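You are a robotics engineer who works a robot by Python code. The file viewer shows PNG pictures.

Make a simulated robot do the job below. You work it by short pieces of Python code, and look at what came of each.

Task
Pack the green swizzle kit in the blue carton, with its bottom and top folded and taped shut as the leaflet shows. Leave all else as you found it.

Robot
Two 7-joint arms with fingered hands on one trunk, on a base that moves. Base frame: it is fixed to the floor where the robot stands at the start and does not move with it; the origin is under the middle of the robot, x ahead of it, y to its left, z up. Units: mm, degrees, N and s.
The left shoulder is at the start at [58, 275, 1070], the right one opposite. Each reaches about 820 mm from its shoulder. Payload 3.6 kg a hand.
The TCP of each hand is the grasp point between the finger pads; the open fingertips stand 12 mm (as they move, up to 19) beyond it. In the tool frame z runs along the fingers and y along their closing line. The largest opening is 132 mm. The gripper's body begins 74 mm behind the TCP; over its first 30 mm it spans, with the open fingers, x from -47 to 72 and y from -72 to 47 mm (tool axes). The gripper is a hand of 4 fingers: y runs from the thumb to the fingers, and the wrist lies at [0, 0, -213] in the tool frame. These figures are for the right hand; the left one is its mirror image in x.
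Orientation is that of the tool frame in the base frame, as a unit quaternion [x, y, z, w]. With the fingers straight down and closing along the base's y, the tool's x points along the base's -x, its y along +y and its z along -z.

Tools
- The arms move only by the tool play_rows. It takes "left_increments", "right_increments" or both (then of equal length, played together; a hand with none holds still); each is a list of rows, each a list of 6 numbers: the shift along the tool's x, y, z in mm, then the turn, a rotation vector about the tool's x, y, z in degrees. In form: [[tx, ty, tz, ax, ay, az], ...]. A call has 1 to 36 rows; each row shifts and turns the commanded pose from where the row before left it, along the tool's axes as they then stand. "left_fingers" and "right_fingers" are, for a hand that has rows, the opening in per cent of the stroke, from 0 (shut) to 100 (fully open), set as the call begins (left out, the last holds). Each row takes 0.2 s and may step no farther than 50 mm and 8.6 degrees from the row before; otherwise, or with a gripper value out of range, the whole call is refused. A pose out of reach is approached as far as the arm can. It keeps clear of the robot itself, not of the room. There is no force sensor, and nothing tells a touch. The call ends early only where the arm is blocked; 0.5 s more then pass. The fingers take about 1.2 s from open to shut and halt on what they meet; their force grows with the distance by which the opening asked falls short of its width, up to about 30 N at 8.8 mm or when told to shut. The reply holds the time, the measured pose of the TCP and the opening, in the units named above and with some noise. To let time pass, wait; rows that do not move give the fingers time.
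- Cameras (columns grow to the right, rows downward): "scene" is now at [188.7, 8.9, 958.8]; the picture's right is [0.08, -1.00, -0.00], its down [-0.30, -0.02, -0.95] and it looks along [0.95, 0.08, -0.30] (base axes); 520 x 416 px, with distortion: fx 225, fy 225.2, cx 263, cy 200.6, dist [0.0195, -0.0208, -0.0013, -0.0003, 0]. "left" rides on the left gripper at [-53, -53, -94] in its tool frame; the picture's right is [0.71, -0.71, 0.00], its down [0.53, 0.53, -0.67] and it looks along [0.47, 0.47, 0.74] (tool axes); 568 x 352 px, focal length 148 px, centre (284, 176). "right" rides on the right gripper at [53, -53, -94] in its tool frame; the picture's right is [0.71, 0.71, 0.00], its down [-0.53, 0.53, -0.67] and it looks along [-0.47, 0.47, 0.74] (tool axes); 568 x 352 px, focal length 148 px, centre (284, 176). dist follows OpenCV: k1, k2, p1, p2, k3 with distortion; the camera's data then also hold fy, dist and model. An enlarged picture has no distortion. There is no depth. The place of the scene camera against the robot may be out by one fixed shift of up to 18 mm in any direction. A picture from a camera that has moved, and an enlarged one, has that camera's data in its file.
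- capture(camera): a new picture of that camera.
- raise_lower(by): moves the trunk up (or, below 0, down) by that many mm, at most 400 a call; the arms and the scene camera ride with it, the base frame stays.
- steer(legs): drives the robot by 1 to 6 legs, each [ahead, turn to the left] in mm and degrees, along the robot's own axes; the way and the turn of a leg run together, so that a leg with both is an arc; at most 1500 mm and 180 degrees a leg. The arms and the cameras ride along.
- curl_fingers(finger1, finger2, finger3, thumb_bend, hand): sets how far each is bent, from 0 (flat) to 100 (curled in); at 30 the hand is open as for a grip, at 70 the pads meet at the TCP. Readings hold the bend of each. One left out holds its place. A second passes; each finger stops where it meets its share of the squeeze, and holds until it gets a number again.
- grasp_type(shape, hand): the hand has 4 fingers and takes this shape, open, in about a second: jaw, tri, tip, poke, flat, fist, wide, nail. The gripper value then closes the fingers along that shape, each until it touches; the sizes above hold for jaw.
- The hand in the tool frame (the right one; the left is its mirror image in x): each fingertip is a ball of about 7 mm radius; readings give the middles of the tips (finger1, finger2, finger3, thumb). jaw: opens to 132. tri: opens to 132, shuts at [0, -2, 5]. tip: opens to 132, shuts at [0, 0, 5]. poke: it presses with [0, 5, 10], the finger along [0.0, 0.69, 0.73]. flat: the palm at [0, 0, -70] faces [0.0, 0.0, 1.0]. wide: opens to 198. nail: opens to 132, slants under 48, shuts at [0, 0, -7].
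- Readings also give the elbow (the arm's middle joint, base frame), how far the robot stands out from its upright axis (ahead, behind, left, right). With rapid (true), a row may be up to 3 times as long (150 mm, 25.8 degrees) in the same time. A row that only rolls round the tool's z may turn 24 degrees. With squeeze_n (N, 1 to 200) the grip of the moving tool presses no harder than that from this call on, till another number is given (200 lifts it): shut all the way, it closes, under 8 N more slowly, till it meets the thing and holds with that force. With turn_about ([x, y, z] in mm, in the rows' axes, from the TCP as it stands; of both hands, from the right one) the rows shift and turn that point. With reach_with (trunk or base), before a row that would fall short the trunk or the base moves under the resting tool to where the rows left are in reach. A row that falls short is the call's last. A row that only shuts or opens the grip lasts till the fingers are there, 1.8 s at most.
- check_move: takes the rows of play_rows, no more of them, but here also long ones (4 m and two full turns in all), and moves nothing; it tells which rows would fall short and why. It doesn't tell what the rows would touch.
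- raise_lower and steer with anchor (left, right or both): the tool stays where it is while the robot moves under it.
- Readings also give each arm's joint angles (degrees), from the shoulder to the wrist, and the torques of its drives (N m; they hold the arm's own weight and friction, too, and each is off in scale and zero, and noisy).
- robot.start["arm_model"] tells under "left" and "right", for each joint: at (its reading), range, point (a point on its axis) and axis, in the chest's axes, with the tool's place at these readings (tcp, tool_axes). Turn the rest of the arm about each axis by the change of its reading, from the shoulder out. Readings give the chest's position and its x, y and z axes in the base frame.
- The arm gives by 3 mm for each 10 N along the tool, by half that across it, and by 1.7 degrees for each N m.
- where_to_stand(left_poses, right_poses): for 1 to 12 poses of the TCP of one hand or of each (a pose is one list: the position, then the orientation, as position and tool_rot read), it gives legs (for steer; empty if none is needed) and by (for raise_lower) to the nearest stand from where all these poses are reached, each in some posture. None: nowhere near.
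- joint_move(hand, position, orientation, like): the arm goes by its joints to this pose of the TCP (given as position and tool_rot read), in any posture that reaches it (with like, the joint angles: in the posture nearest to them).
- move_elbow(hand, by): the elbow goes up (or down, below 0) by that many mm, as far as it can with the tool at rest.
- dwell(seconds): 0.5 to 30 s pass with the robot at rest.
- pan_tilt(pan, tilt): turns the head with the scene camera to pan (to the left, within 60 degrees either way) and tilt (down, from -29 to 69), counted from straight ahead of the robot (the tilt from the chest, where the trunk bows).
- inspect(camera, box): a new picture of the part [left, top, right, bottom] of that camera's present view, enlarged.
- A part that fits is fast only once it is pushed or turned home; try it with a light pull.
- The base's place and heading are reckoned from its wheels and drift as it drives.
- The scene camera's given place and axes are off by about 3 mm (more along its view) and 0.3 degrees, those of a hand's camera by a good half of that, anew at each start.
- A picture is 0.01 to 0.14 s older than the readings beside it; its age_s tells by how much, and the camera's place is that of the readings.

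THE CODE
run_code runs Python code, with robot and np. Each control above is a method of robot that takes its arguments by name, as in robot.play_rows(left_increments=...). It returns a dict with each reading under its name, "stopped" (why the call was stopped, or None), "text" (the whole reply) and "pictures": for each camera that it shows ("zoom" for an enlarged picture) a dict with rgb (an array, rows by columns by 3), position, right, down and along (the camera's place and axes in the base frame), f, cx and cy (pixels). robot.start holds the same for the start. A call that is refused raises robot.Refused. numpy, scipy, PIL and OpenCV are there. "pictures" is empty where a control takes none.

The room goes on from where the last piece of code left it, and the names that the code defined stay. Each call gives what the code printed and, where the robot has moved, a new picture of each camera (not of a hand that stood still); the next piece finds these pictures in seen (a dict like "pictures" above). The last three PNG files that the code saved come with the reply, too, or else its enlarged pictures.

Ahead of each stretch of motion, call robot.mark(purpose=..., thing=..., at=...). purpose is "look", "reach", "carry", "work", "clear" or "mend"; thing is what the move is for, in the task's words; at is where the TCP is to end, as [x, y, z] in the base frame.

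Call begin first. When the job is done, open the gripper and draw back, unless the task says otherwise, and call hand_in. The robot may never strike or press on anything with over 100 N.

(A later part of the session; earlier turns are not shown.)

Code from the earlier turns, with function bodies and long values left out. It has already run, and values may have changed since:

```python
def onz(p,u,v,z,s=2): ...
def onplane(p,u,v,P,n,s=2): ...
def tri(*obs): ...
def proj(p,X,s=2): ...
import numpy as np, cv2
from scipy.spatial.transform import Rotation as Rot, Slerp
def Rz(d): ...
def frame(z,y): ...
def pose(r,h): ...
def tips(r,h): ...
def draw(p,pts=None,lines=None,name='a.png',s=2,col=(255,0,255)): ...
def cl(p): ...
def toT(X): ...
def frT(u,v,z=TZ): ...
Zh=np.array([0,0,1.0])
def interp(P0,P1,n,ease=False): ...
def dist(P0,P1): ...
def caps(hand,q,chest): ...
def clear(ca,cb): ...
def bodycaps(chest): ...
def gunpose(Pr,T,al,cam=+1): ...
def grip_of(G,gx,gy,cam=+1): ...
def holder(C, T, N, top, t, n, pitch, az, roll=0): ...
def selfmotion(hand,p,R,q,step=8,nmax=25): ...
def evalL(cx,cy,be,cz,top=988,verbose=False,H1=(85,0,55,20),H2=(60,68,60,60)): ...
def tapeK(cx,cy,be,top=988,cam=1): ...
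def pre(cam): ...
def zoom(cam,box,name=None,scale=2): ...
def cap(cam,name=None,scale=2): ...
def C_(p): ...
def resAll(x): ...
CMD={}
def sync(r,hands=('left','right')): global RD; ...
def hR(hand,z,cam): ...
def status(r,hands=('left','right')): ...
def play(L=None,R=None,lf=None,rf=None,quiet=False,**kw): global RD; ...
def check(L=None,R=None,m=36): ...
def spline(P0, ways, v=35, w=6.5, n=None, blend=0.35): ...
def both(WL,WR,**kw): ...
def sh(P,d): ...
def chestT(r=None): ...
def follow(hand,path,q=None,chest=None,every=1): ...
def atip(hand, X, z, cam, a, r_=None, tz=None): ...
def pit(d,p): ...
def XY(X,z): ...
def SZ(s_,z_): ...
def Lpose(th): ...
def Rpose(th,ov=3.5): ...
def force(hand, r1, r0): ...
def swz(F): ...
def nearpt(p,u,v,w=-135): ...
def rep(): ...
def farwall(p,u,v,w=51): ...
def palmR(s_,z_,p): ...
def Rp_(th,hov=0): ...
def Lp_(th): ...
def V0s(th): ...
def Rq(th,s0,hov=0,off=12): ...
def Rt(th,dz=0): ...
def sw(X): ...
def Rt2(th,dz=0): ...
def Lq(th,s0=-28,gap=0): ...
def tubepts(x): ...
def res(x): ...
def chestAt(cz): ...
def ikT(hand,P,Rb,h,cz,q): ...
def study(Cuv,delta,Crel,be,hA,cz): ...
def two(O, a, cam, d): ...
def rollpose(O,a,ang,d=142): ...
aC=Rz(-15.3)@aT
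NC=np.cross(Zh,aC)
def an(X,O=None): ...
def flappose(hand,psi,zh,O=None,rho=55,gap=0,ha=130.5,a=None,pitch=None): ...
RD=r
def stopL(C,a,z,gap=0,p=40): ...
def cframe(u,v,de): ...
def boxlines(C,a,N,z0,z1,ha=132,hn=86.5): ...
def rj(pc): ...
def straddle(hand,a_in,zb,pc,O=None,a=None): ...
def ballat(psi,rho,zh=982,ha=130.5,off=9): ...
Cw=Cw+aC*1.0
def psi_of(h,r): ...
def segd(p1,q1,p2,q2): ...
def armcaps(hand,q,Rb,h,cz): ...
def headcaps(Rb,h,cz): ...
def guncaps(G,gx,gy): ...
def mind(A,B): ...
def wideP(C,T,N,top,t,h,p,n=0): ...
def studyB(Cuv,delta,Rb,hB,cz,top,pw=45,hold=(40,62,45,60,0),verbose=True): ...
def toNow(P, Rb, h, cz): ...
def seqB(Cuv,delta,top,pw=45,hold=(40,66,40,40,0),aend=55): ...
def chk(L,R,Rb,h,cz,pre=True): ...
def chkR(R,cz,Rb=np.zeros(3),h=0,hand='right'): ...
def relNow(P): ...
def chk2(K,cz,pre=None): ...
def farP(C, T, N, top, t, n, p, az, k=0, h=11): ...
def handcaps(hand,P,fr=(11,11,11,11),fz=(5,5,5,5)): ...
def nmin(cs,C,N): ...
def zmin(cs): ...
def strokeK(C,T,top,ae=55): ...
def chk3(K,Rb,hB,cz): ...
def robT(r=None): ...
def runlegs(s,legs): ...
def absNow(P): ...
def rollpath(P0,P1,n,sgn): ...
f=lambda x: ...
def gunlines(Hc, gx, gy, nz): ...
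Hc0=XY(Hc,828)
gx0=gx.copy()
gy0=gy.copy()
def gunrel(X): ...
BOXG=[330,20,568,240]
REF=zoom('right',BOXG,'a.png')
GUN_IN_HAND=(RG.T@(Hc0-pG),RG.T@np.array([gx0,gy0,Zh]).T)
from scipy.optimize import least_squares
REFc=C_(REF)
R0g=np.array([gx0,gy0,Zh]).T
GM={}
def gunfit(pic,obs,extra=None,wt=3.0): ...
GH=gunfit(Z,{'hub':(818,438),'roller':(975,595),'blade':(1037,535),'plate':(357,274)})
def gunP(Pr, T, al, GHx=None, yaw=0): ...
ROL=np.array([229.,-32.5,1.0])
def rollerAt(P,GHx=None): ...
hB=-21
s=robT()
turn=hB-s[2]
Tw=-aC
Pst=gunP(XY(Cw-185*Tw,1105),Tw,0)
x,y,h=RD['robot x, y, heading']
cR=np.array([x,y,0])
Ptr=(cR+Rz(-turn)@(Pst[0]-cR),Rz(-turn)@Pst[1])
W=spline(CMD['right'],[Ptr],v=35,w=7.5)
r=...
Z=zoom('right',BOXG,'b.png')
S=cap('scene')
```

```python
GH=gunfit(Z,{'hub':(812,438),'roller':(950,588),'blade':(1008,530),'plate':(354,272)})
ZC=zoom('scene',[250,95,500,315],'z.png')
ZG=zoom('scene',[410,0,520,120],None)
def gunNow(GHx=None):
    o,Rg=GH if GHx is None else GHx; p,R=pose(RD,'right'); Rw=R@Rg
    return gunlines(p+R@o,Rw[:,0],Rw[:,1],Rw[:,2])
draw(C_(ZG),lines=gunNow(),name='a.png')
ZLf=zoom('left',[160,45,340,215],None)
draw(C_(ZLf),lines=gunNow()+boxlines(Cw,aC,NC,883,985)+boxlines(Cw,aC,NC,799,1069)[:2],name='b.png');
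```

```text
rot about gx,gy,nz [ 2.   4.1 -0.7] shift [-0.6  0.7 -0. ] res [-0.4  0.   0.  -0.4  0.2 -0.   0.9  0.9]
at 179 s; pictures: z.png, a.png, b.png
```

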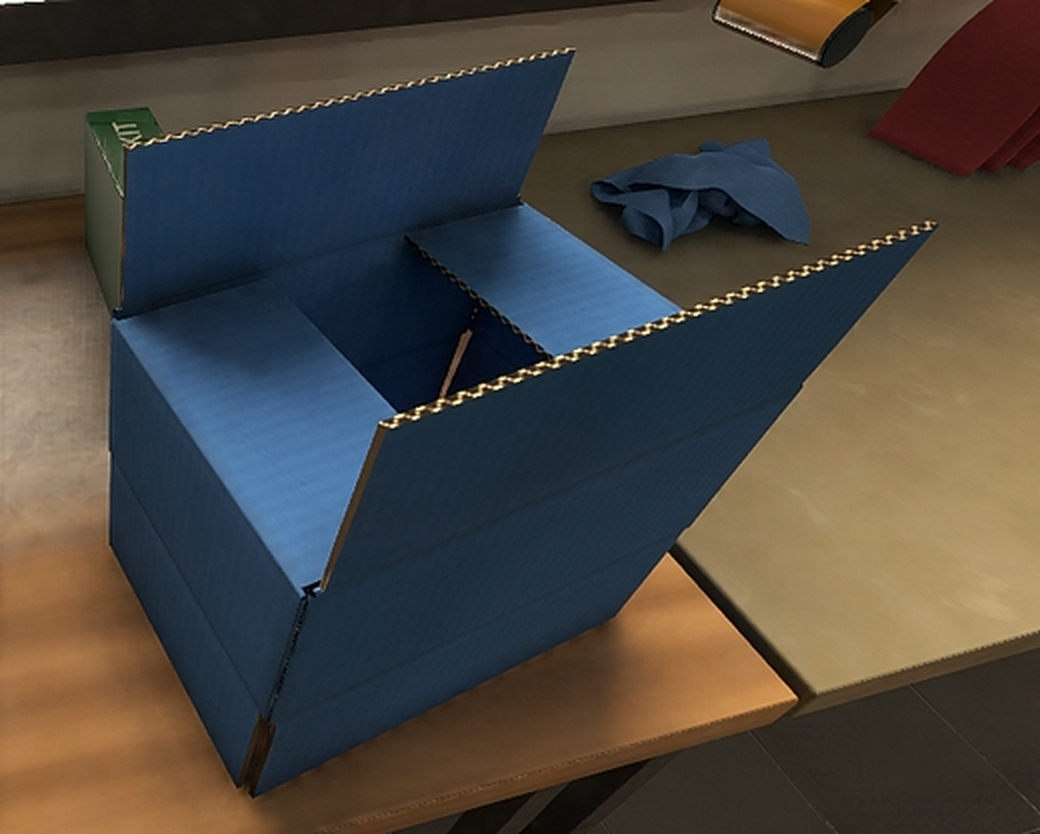

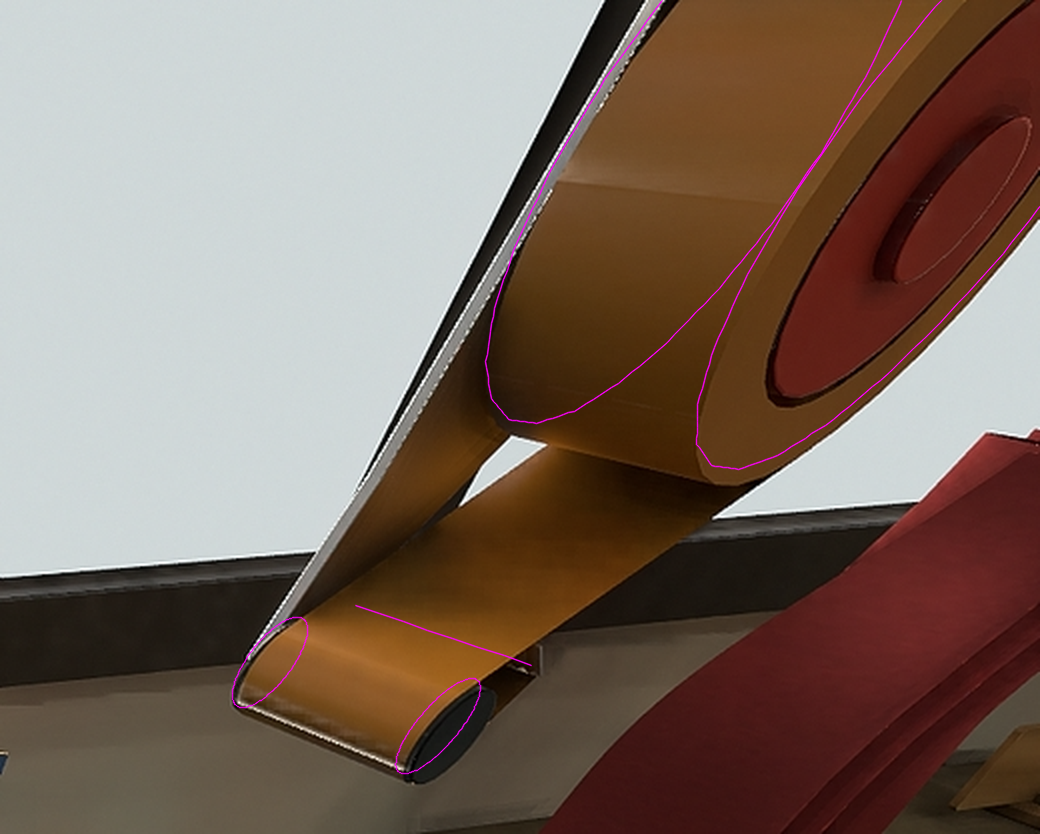

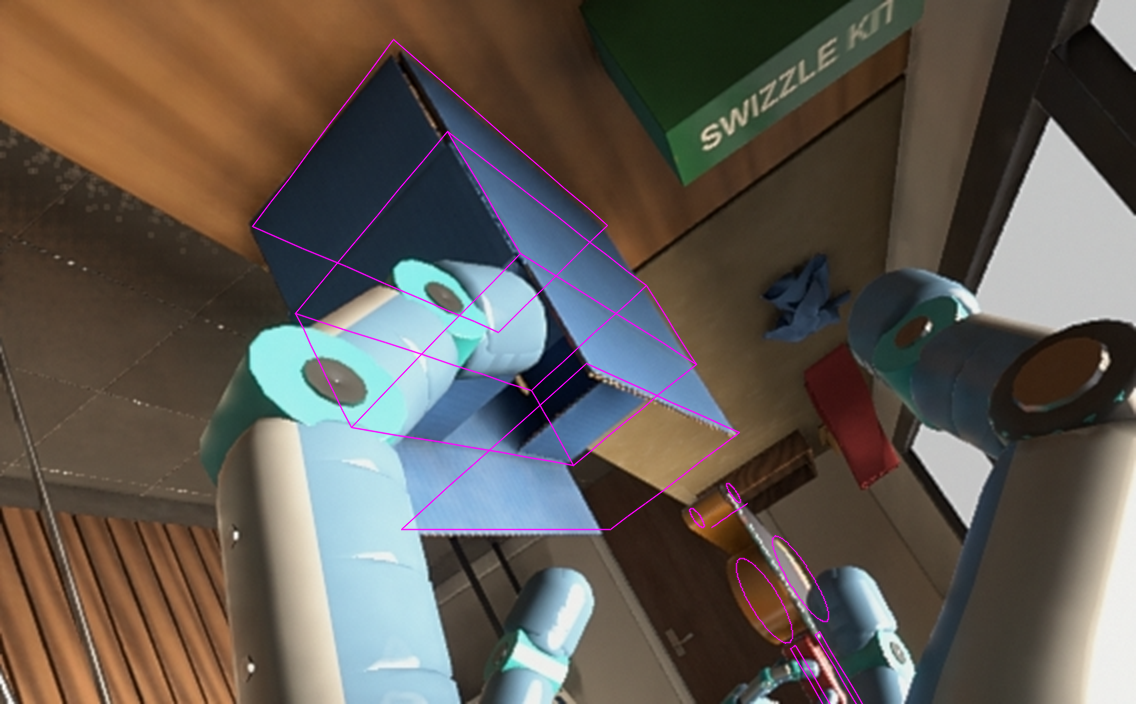

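```python
Zc=C_(ZC)
for nm,uv,z in [('LN top',(304,597),983.5),('LF top',(113,322),983.5),('RF top',(523,203),983.5),('RN crease',(803,384),985),('LN crease',(318,592),985),('LN bot',(252,796),799),('RN bot',(615,617),799),('LF bot',(110,545),799),('LN bot s',(240,786),799),('rim LN',(385,427),1069),('rim RN',(935,224),1069),('rim LF',(127,149),1069),('rim RF',(573,49),1069)]:
    X=onz(Zc,*uv,z); print(nm,an(X).round(1))
Lc=C_(ZLf)
for nm,a,b in [('rim LF',(127,149),(593,375)),('rim RF',(573,49),(736,433)),('rim RN',(935,224),(603,534)),('LF top',(113,322),(517,258)),('LF bot',(110,545),(393,56))]:
    X,e=tri((Zc,*a),(Lc,*b)); print(nm,an(X).round(1),e)
```

```text
LN top [-136.7  -85.3  983.5]
LF top [-131.1   82.   983.5]
RF top [132.7  81.4 983.5]
RN crease [129.3 -87.7 985. ]
LN crease [-131.8  -86.4  985. ]
LN bot [-130.3  -86.8  799. ]
RN bot [122.4 -89.7 799. ]
LF bot [-128.7   83.4  799. ]
LN bot s [-133.2  -80.   799. ]
rim LN [-128.8  -87.6 1069. ]
rim RN [ 127.9  -88.9 1069. ]
rim LF [-122.6   89.5 1069. ]
rim RF [ 134.6   89.6 1069. ]
rim LF [-125.2   83.9 1072.9] [0.7, 0.7]
rim RF [ 127.2   84.5 1070.9] [1.1, 1.1]
rim RN [ 121.   -90.9 1072.1] [0.1, 0.1]
LF top [-130.5   82.3  983.9] [0.7, 0.7]
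LF bot [-130.4   79.6  805. ] [0.3, 0.3]
at 179 s; pictures: none, as the robot has not moved
```

```python
Cw=Cw-1.5*aC-2*NC; aC=Rz(-0.3)@aC; NC=np.cross(Zh,aC); Tw=-aC
print(NC)
TOP=988.5
def tn(X): return np.array([(X-Cw)@Tw,(X-Cw)@NC,X[2]-TOP])
PW=35
def wideT(t,zz,tz,p=None,n=0):
    # pose with the line between thumb and finger2 tips (tool z = tz) at (t, height zz)
    p=PW if p is None else p; z=pit(-Tw,p)
    return (XY(Cw+t*Tw+n*NC,zz)-z*tz,frame(z,-NC))
Lpre=wideT(100,1070,-17); Lpre=(Lpre[0]-Lpre[1][:,2]*40,Lpre[1])
Rpre=gunP(XY(Cw-178*Tw,TOP-52),Tw,0)
print(tn(rollerAt(CMD['right'])),tn(CMD['left'][0]))
WL,WR=both([Lpre],[Rpre],v=28)
check(L=WL,R=WR)
robot.mark(purpose='reach',thing='long bottom flaps of the blue carton',at=[float(x) for x in Lpre[0]])
r=robot.grasp_type(shape='wide',hand='left'); RD=r; print(r['left_fingertips'],r['left_width'])
r=play(L=WL,R=WR)
print(np.array([tn(x) for x in tips(RD,'left')]).round(1), tn(rollerAt(pose(RD,'right'))).round(1))
S=cap('scene','s.png');PL=cap('left','l.png');PR=cap('right','r.png')
```

```text
[ 0.9  0.4 -0. ]
[-165.4   19.   118.9] [320.  168.8 240.6]
every row is in reach (11 rows)
[[-103.2, -0.5, -15.9], [-0.1, 102.8, -17.5], [103.1, -0.4, -17.1], [-0.4, -102.6, -16.3]] 196.6
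t=182.8 stopped=None
 left p=[ 672.9   13.2 1083.3] err=[-2.6  0.8  0.1] rot=[ 0.3  0.1 -0.1] w=197.3 q=[  34.   27.  -54.  110. -147.   49.  103.]
     tq=[11.21, 2.31, 3.48, 3.89, -0.17, -0.32, 0.03]
 right p=[ 816.8 -284.5 1148.9] err=[-0.9 -0.  -0.6] rot=[-0.1 -0.2  0.1] w=28.8 q=[ 17.  46. -20.  88. -56.  15. -31.]
     tq=[10.88, 11.75, 6.04, 4.5, 0.25, -0.19, -0.06]
[[ 192.2   -1.    19.8]
 [ 133.9 -103.8  103.9]
 [  75.2   -1.7  186.8]
 [ 135.2  101.8  105.8]] [-178.4   -0.4  -52.7]
at 183 s; pictures: scene, right, left, s.png, l.png, r.png
```

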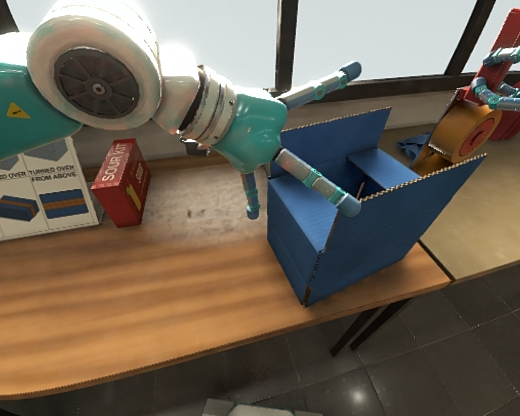

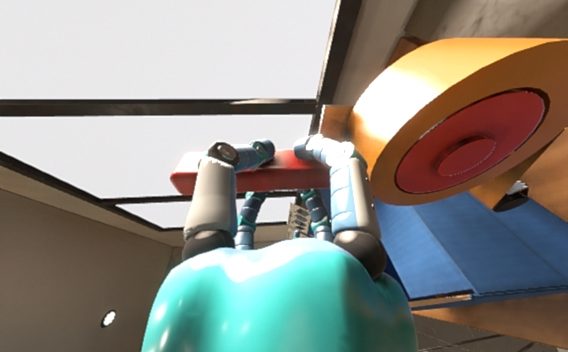

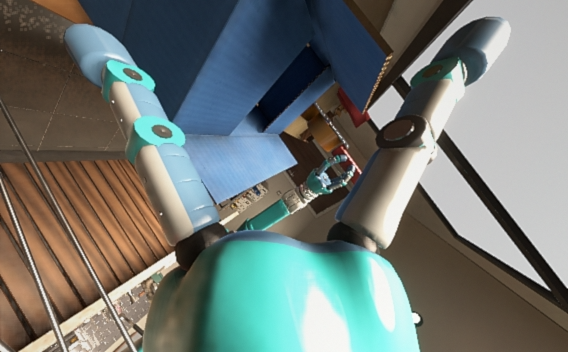

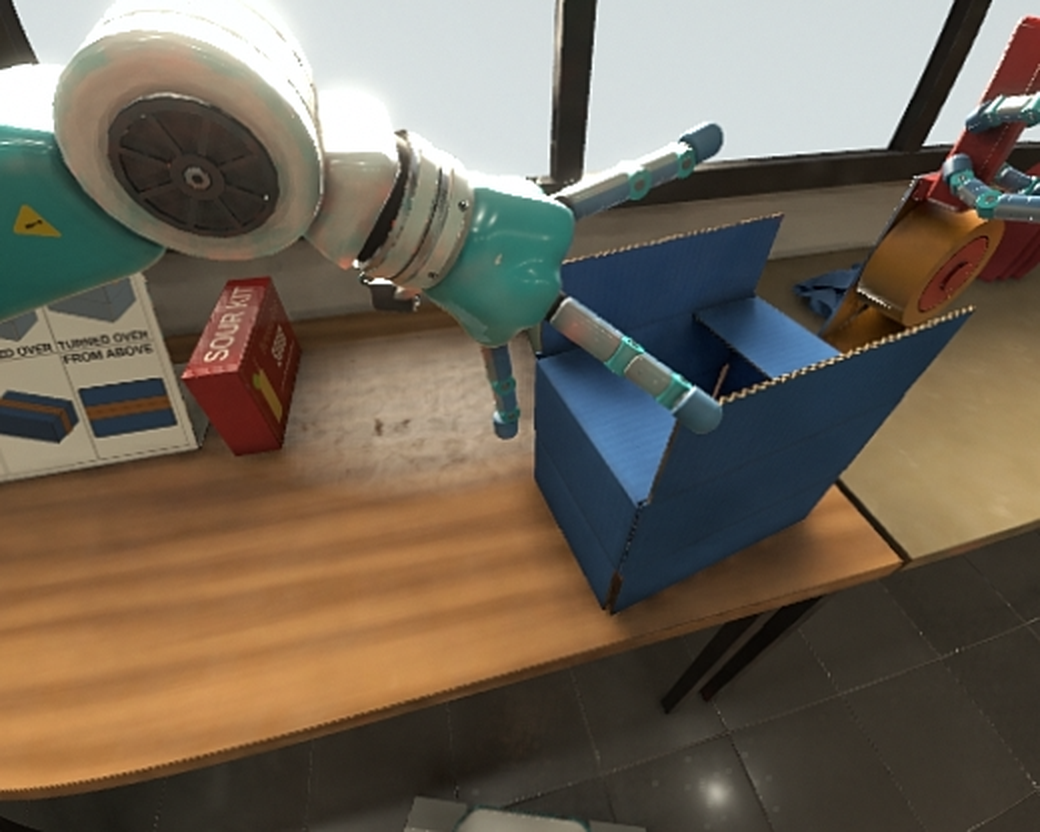

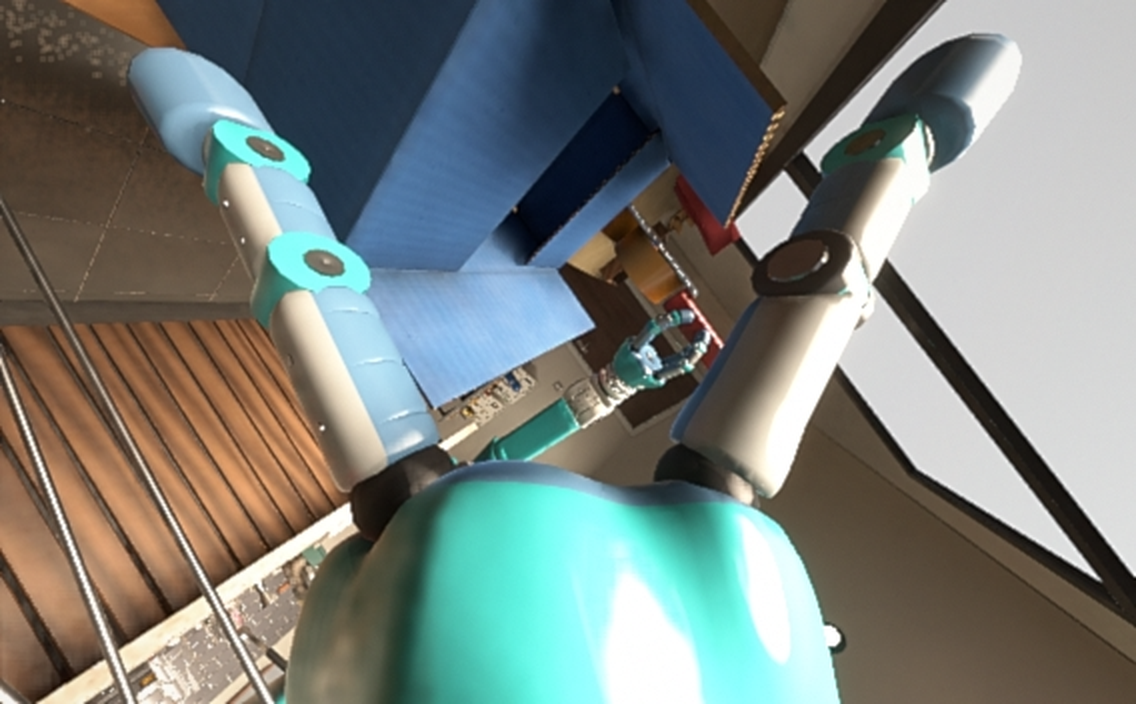

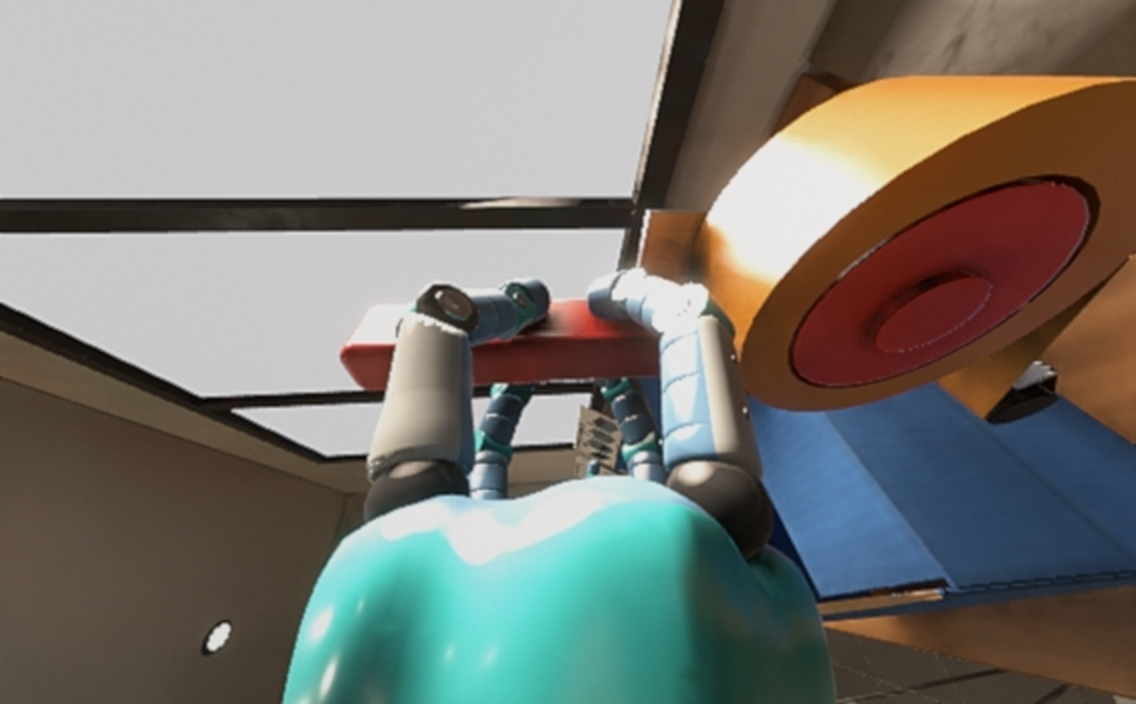

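```python
pL,RL=pose(RD,'left'); Lc=C_(PL)
def intool(X): return RL.T@(X-pL)
for nm,uv,x in [('k1',(795,262),-9),('k2',(868,145),-8),('tip end',(1005,36),0),('pad inner a',(930,55),0),('pad inner b',(880,100),0),('mid inner',(805,210),0),('prox inner',(720,350),0),('prox inner0',(672,432),0)]:
    print(nm,intool(onplane(Lc,*uv,pL+RL[:,0]*x,RL[:,0])).round(1))
for nm,uv in [('rim LF',(785,108)),('rim RF',(728,228)),('rim LN',(434,408)),('rim RN',(594,328))]:
    print(nm,tn(onplane(Lc,*uv,Cw+Tw*(126 if 'L' in nm[4] else -128),Tw)).round(1))
```

```text
k1 [ -9.  -62.1 -45. ]
k2 [ -8.  -84.5 -26.9]
tip end [  -0.  -114.3  -12.5]
pad inner a [   0.  -111.6   -0.5]
pad inner b [  -0.  -100.7   -2.7]
mid inner [ -0.  -73.8 -21.7]
prox inner [ -0.  -42.8 -46.4]
prox inner0 [  0.  -26.6 -59.8]
rim LF [126.   84.   83.4]
rim RF [-128.    85.4   84. ]
rim LN [126.  -95.4  80.9]
rim RN [-128.   -94.    82.7]
at 183 s; pictures: none, as the robot has not moved
```

```python
PW=48
L1=wideT(98,1071.5,-13,n=-2)
r=play(L=spline(CMD['left'],[(L1[0]-L1[1][:,2]*14,L1[1]),L1],v=12,w=5))
print(np.array([tn(x) for x in tips(RD,'left')]).round(1),RD['left_bend'])
ZC=zoom('scene',[230,60,470,260],'z.png');PL=cap('left','l.png')
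```

```text
t=184.1 stopped=None
 left p=[ 685.6  -14.3 1062.2] err=[-1.   0.8  0.4] rot=[-0.1  0.1 -0.1] w=197.3 q=[  44.   20.  -57.  100. -142.   60.  105.]
     tq=[12.83, 1.44, 3.7, 4.21, -0.23, -0.32, 0.07]
[[ 176.6   -1.8   16.2]
 [ 101.4 -104.4   85.8]
 [  25.8   -2.1  153.5]
 [ 102.1  101.3   87.3]] [0.0, 0.0, 0.0, 3.0]
at 184 s; pictures: scene, left, z.png, l.png
```

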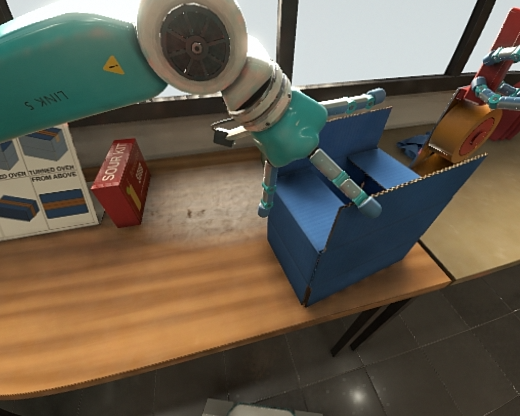

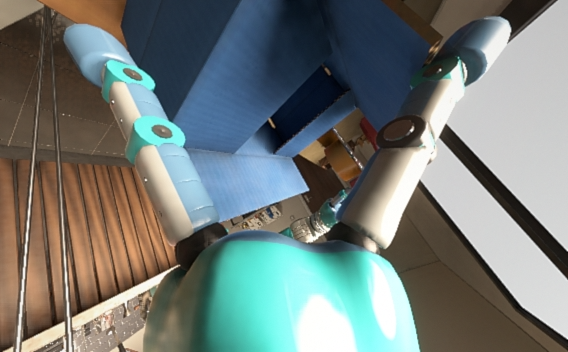

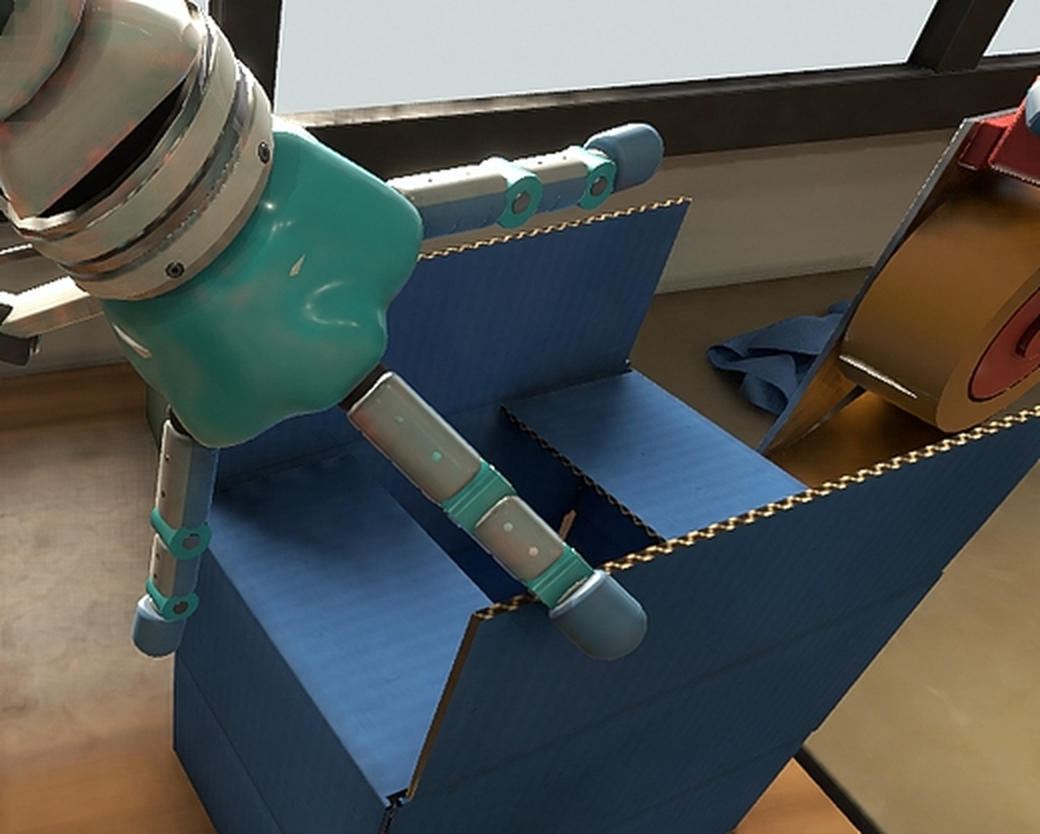

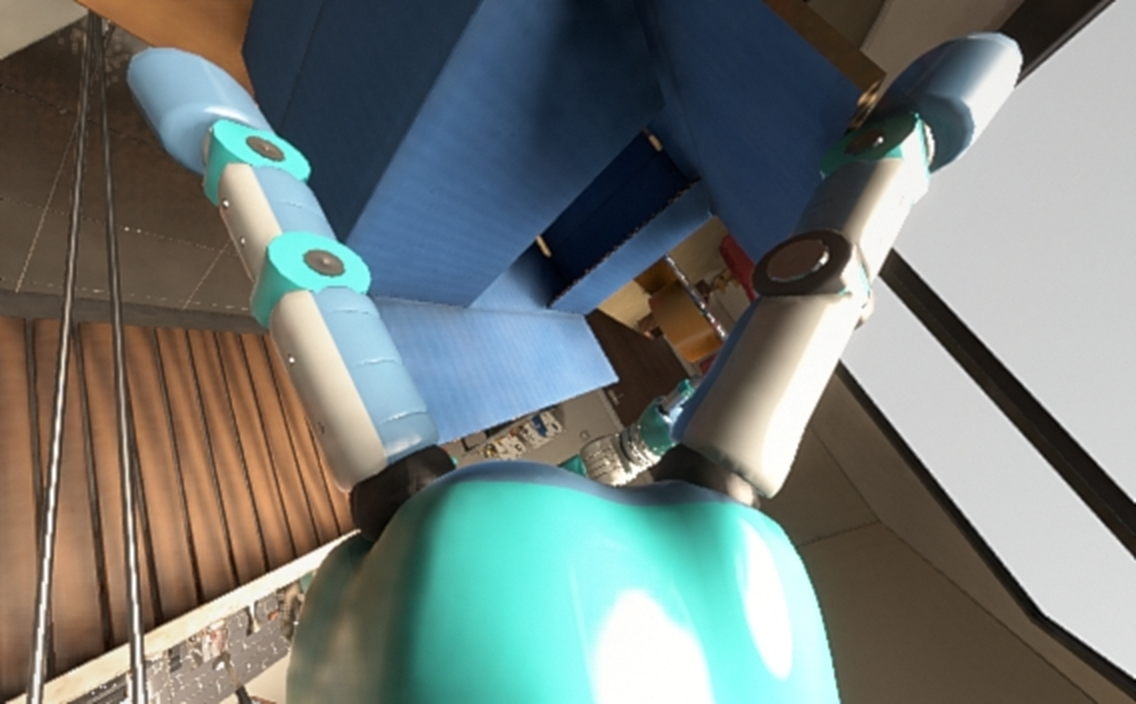

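```python
L2=wideT(97,1065.5,2,n=-2)
robot.mark(purpose='work',thing='long bottom flaps of the blue carton',at=[float(x) for x in wideT(98,TOP+8,5)[0]])
r=play(L=interp(CMD['left'],L2,3),lf=70,squeeze_n=15)
print(np.array([tn(x) for x in tips(RD,'left')]).round(1),RD['left_bend'])
ZC=zoom('scene',[230,60,500,280],'z.png');PL=cap('left','l.png')
```

```text
t=185.2 stopped=None
 left p=[ 681.    -6.7 1067.1] err=[-1.6  0.3  0.1] rot=[-0.2  0.1 -0.1] w=190.9 q=[  43.   21.  -57.  102. -141.   61.  105.]
     tq=[11.74, 1.98, 3.78, 3.86, -0.07, -0.35, -0.06]
[[ 179.6   -2.8   21. ]
 [ 107.4 -102.6   87.6]
 [  33.5   -2.7  152.5]
 [ 107.3   96.1   87.4]] [0.0, 0.0, 0.0, 6.0]
at 186 s; pictures: scene, left, z.png, l.png
```

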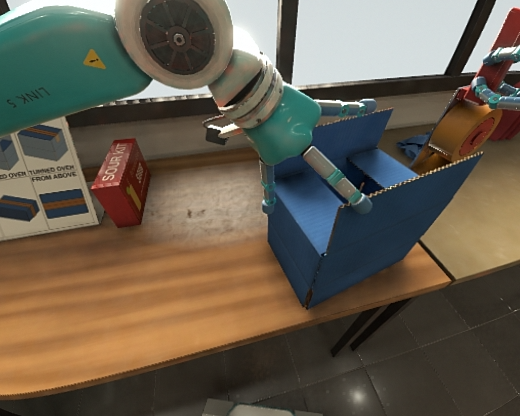

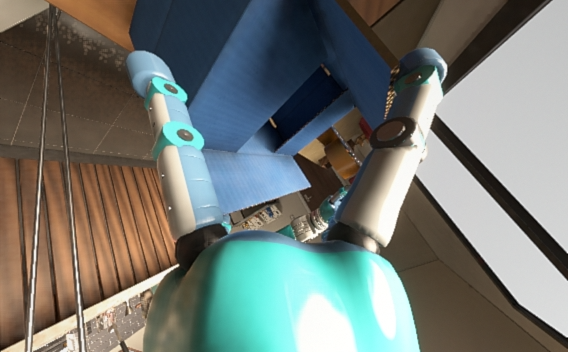

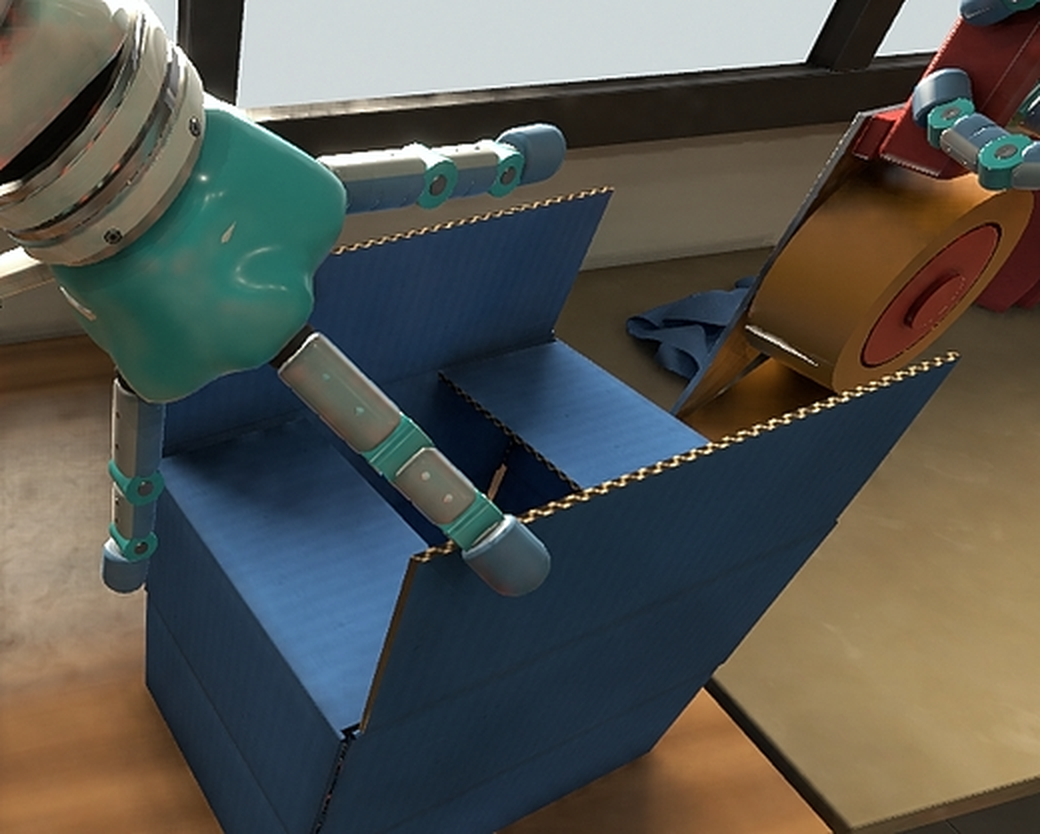

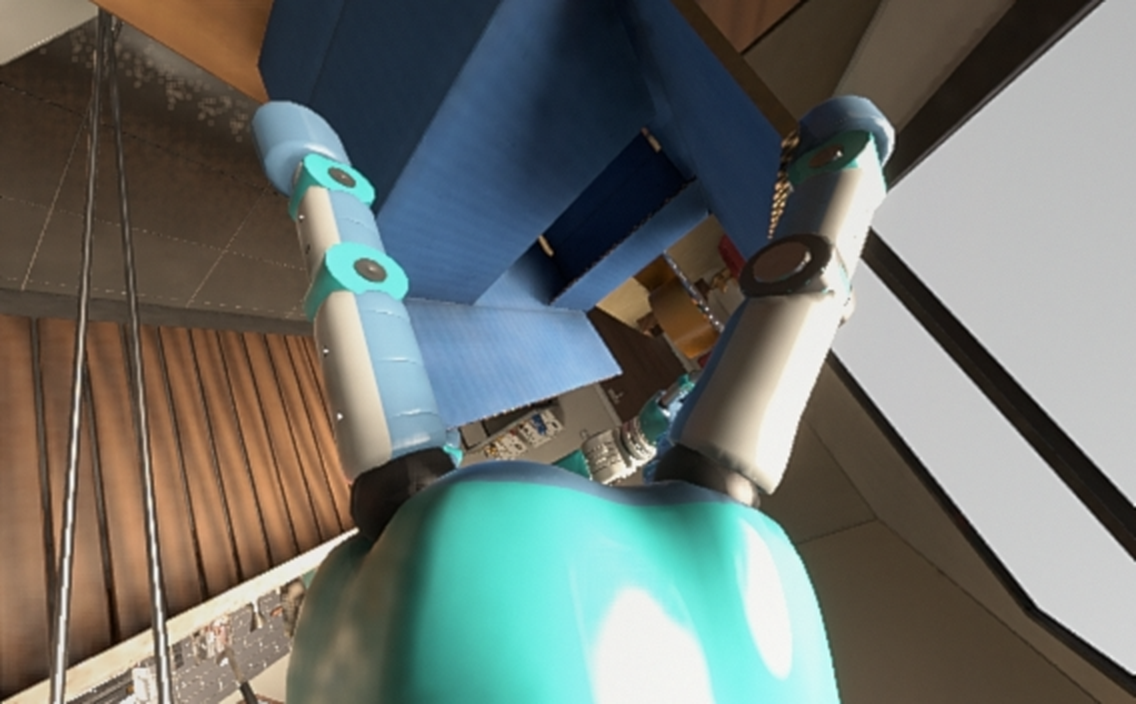

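```python
r=robot.curl_fingers(finger2=30,thumb_bend=30,hand='left'); RD=r; print(r['stopped'],r['time']); status(r,['left'])
print(np.array([tn(x) for x in tips(RD,'left')]).round(1),RD['left_bend'],RD['left_fingertips'])
ZC=zoom('scene',[230,60,500,280],'z.png');PL=cap('left','l.png')
```

```text
None 186.9
t=186.9 stopped=None
 left p=[ 680.7   -6.6 1069.3] err=[-1.9  0.4  2.3] rot=[-0.1 -0.3 -0. ] w=106.9 q=[  43.   22.  -57.  103. -142.   61.  105.]
     tq=[11.01, 2.02, 3.07, 2.8, 0.13, -0.11, 0.12]
[[169.   -3.1  23.2]
 [101.  -89.9  82. ]
 [ 35.5  -3.5 144.2]
 [ 99.9  78.5  81.5]] [11.0, 17.0, 11.0, 12.0] [[-90.2, -0.3, -4.1], [-0.1, 86.3, -2.1], [90.0, -0.3, -4.0], [0.0, -82.1, -0.6]]
at 187 s; pictures: scene, left, z.png, l.png
```

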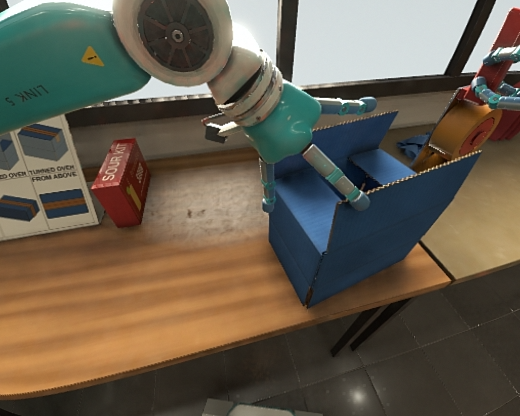

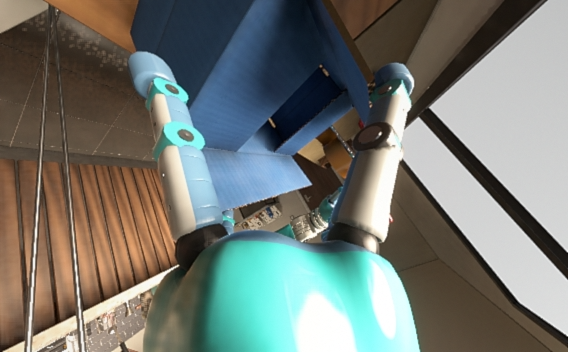

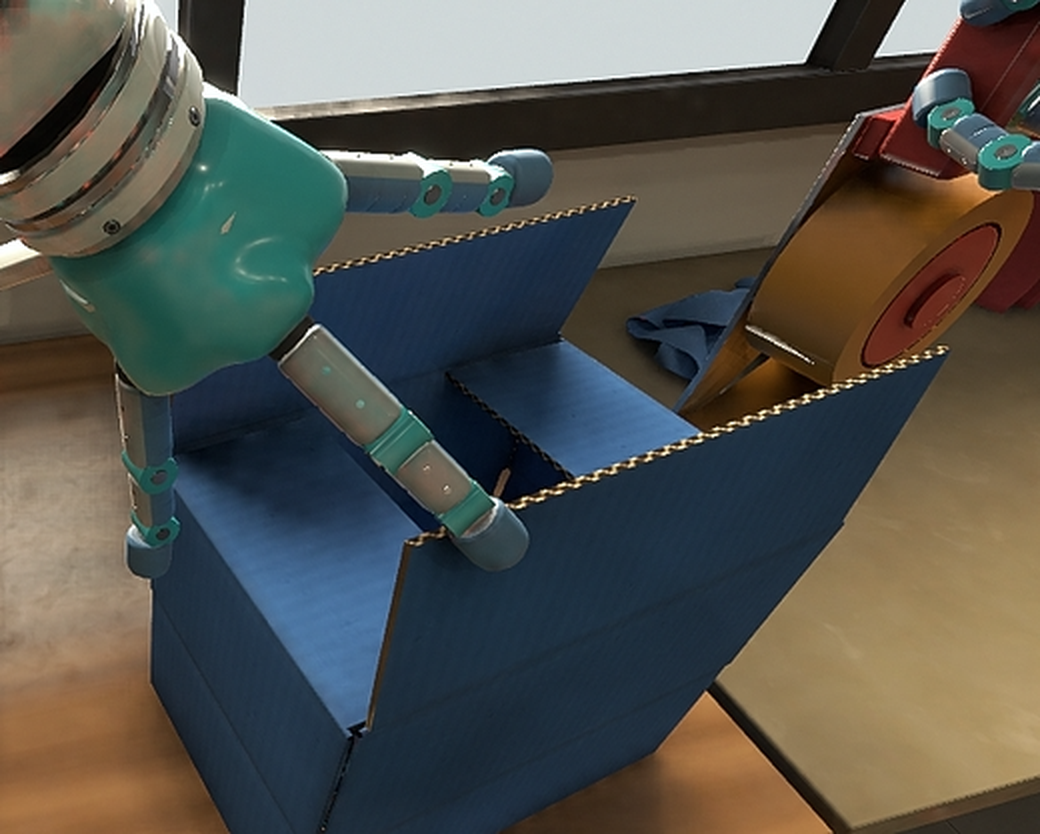

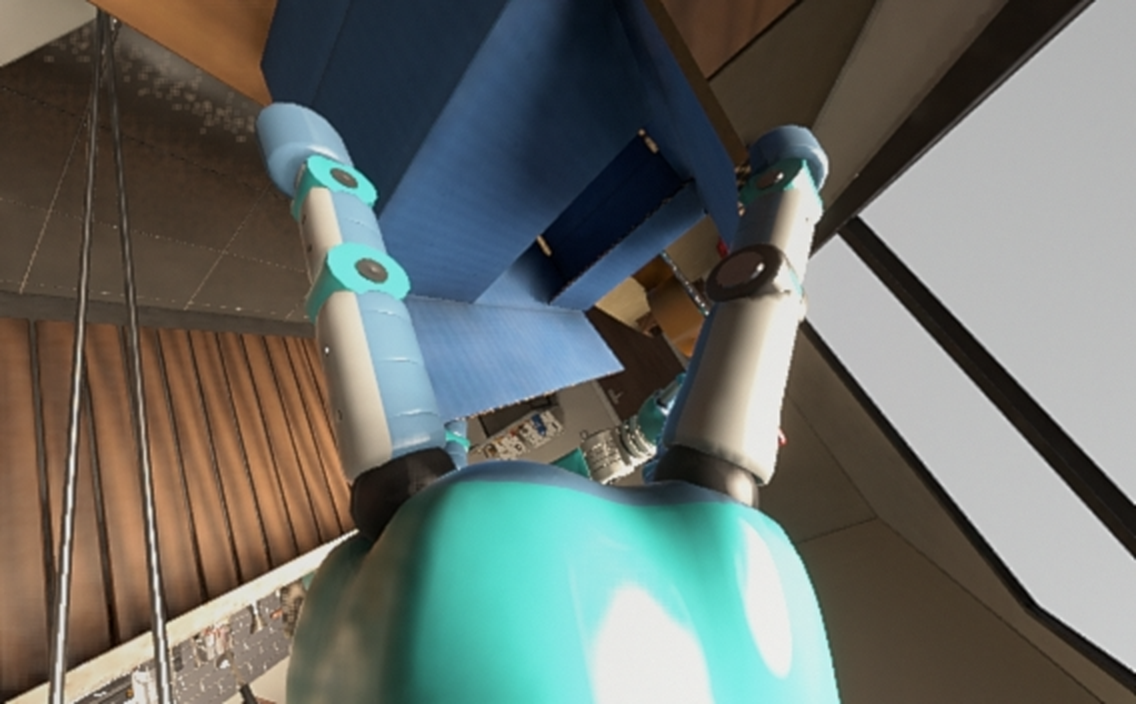

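```python
r=play(L=interp(CMD['left'],sh(CMD['left'],[0,0,3.5]),3),squeeze_n=24)
print(np.array([tn(x) for x in tips(RD,'left')]).round(1),RD['left_bend'],RD['left_fingertips'])
ZC=zoom('scene',[230,60,500,280],'z.png');PL=cap('left','l.png')
```

```text
t=188.1 stopped=None
 left p=[ 681.1   -4.8 1071. ] err=[-1.5  2.2  0.5] rot=[-0.1 -0.1  0.1] w=105.4 q=[  43.   22.  -57.  103. -142.   62.  105.]
     tq=[11.23, 1.02, 2.87, 3.47, 0.17, -0.25, 0.1]
[[168.   -2.   24.8]
 [101.7 -87.2  83.6]
 [ 36.9  -2.1 143.1]
 [100.1  79.4  82. ]] [13.0, 18.0, 13.0, 13.0] [[-88.4, -0.5, -2.2], [0.1, 84.8, -1.5], [88.2, -0.3, -2.0], [0.3, -81.8, 1.1]]
at 188 s; pictures: scene, z.png, l.png
```

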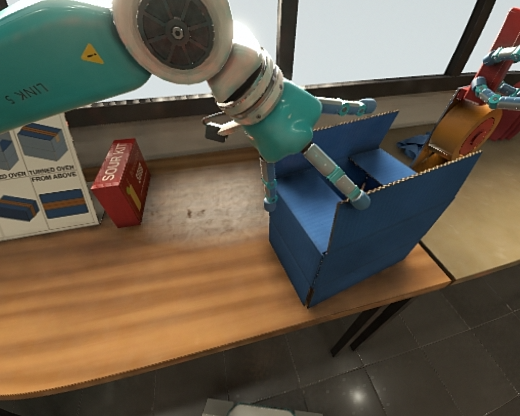

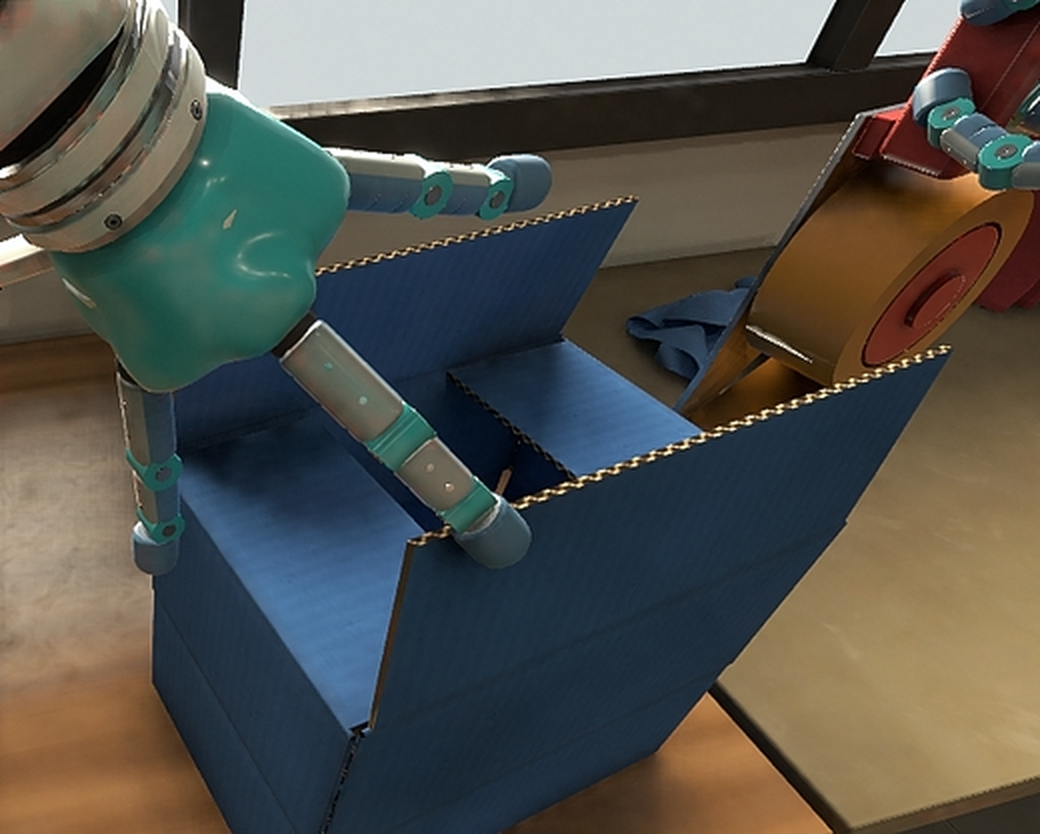

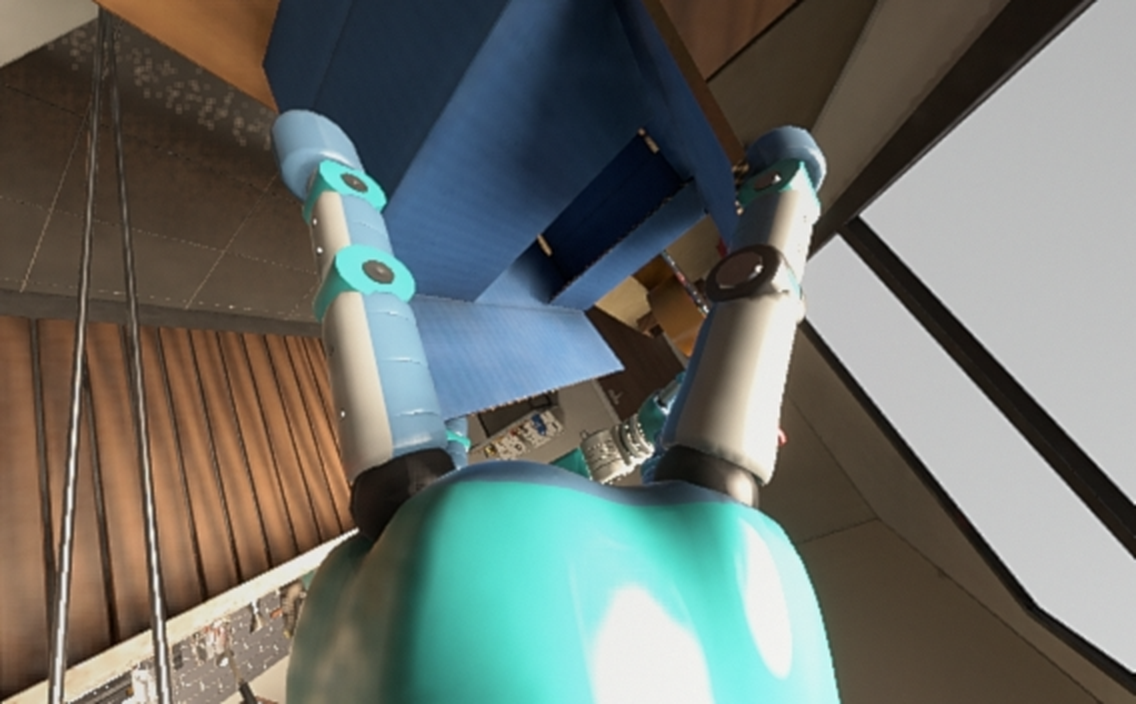

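```python
r=robot.curl_fingers(finger2=38,thumb_bend=38,hand='left'); RD=r; status(r,['left'])
print(np.array([tn(x) for x in tips(RD,'left')]).round(1),RD['left_bend'],RD['left_fingertips'])
ZC=zoom('scene',[230,60,500,280],'z.png');PL=cap('left','l.png')
```

```text
t=189.4 stopped=None
 left p=[ 681.1   -5.  1071.8] err=[-1.5  2.   1.3] rot=[-0.1  0.   0.1] w=104.7 q=[  43.   22.  -57.  103. -141.   62.  105.]
     tq=[11.59, 1.62, 3.3, 3.43, -0.14, -0.08, 0.07]
[[168.   -1.8  26.1]
 [100.  -83.9  82.3]
 [ 36.8  -2.8 145.4]
 [100.4  78.6  82.4]] [14.0, 22.0, 14.0, 6.0] [[-88.2, -0.8, -2.6], [-0.2, 81.4, 1.3], [89.1, 0.4, -3.2], [-0.2, -81.1, 0.9]]
at 189 s; pictures: scene, z.png, l.png
```

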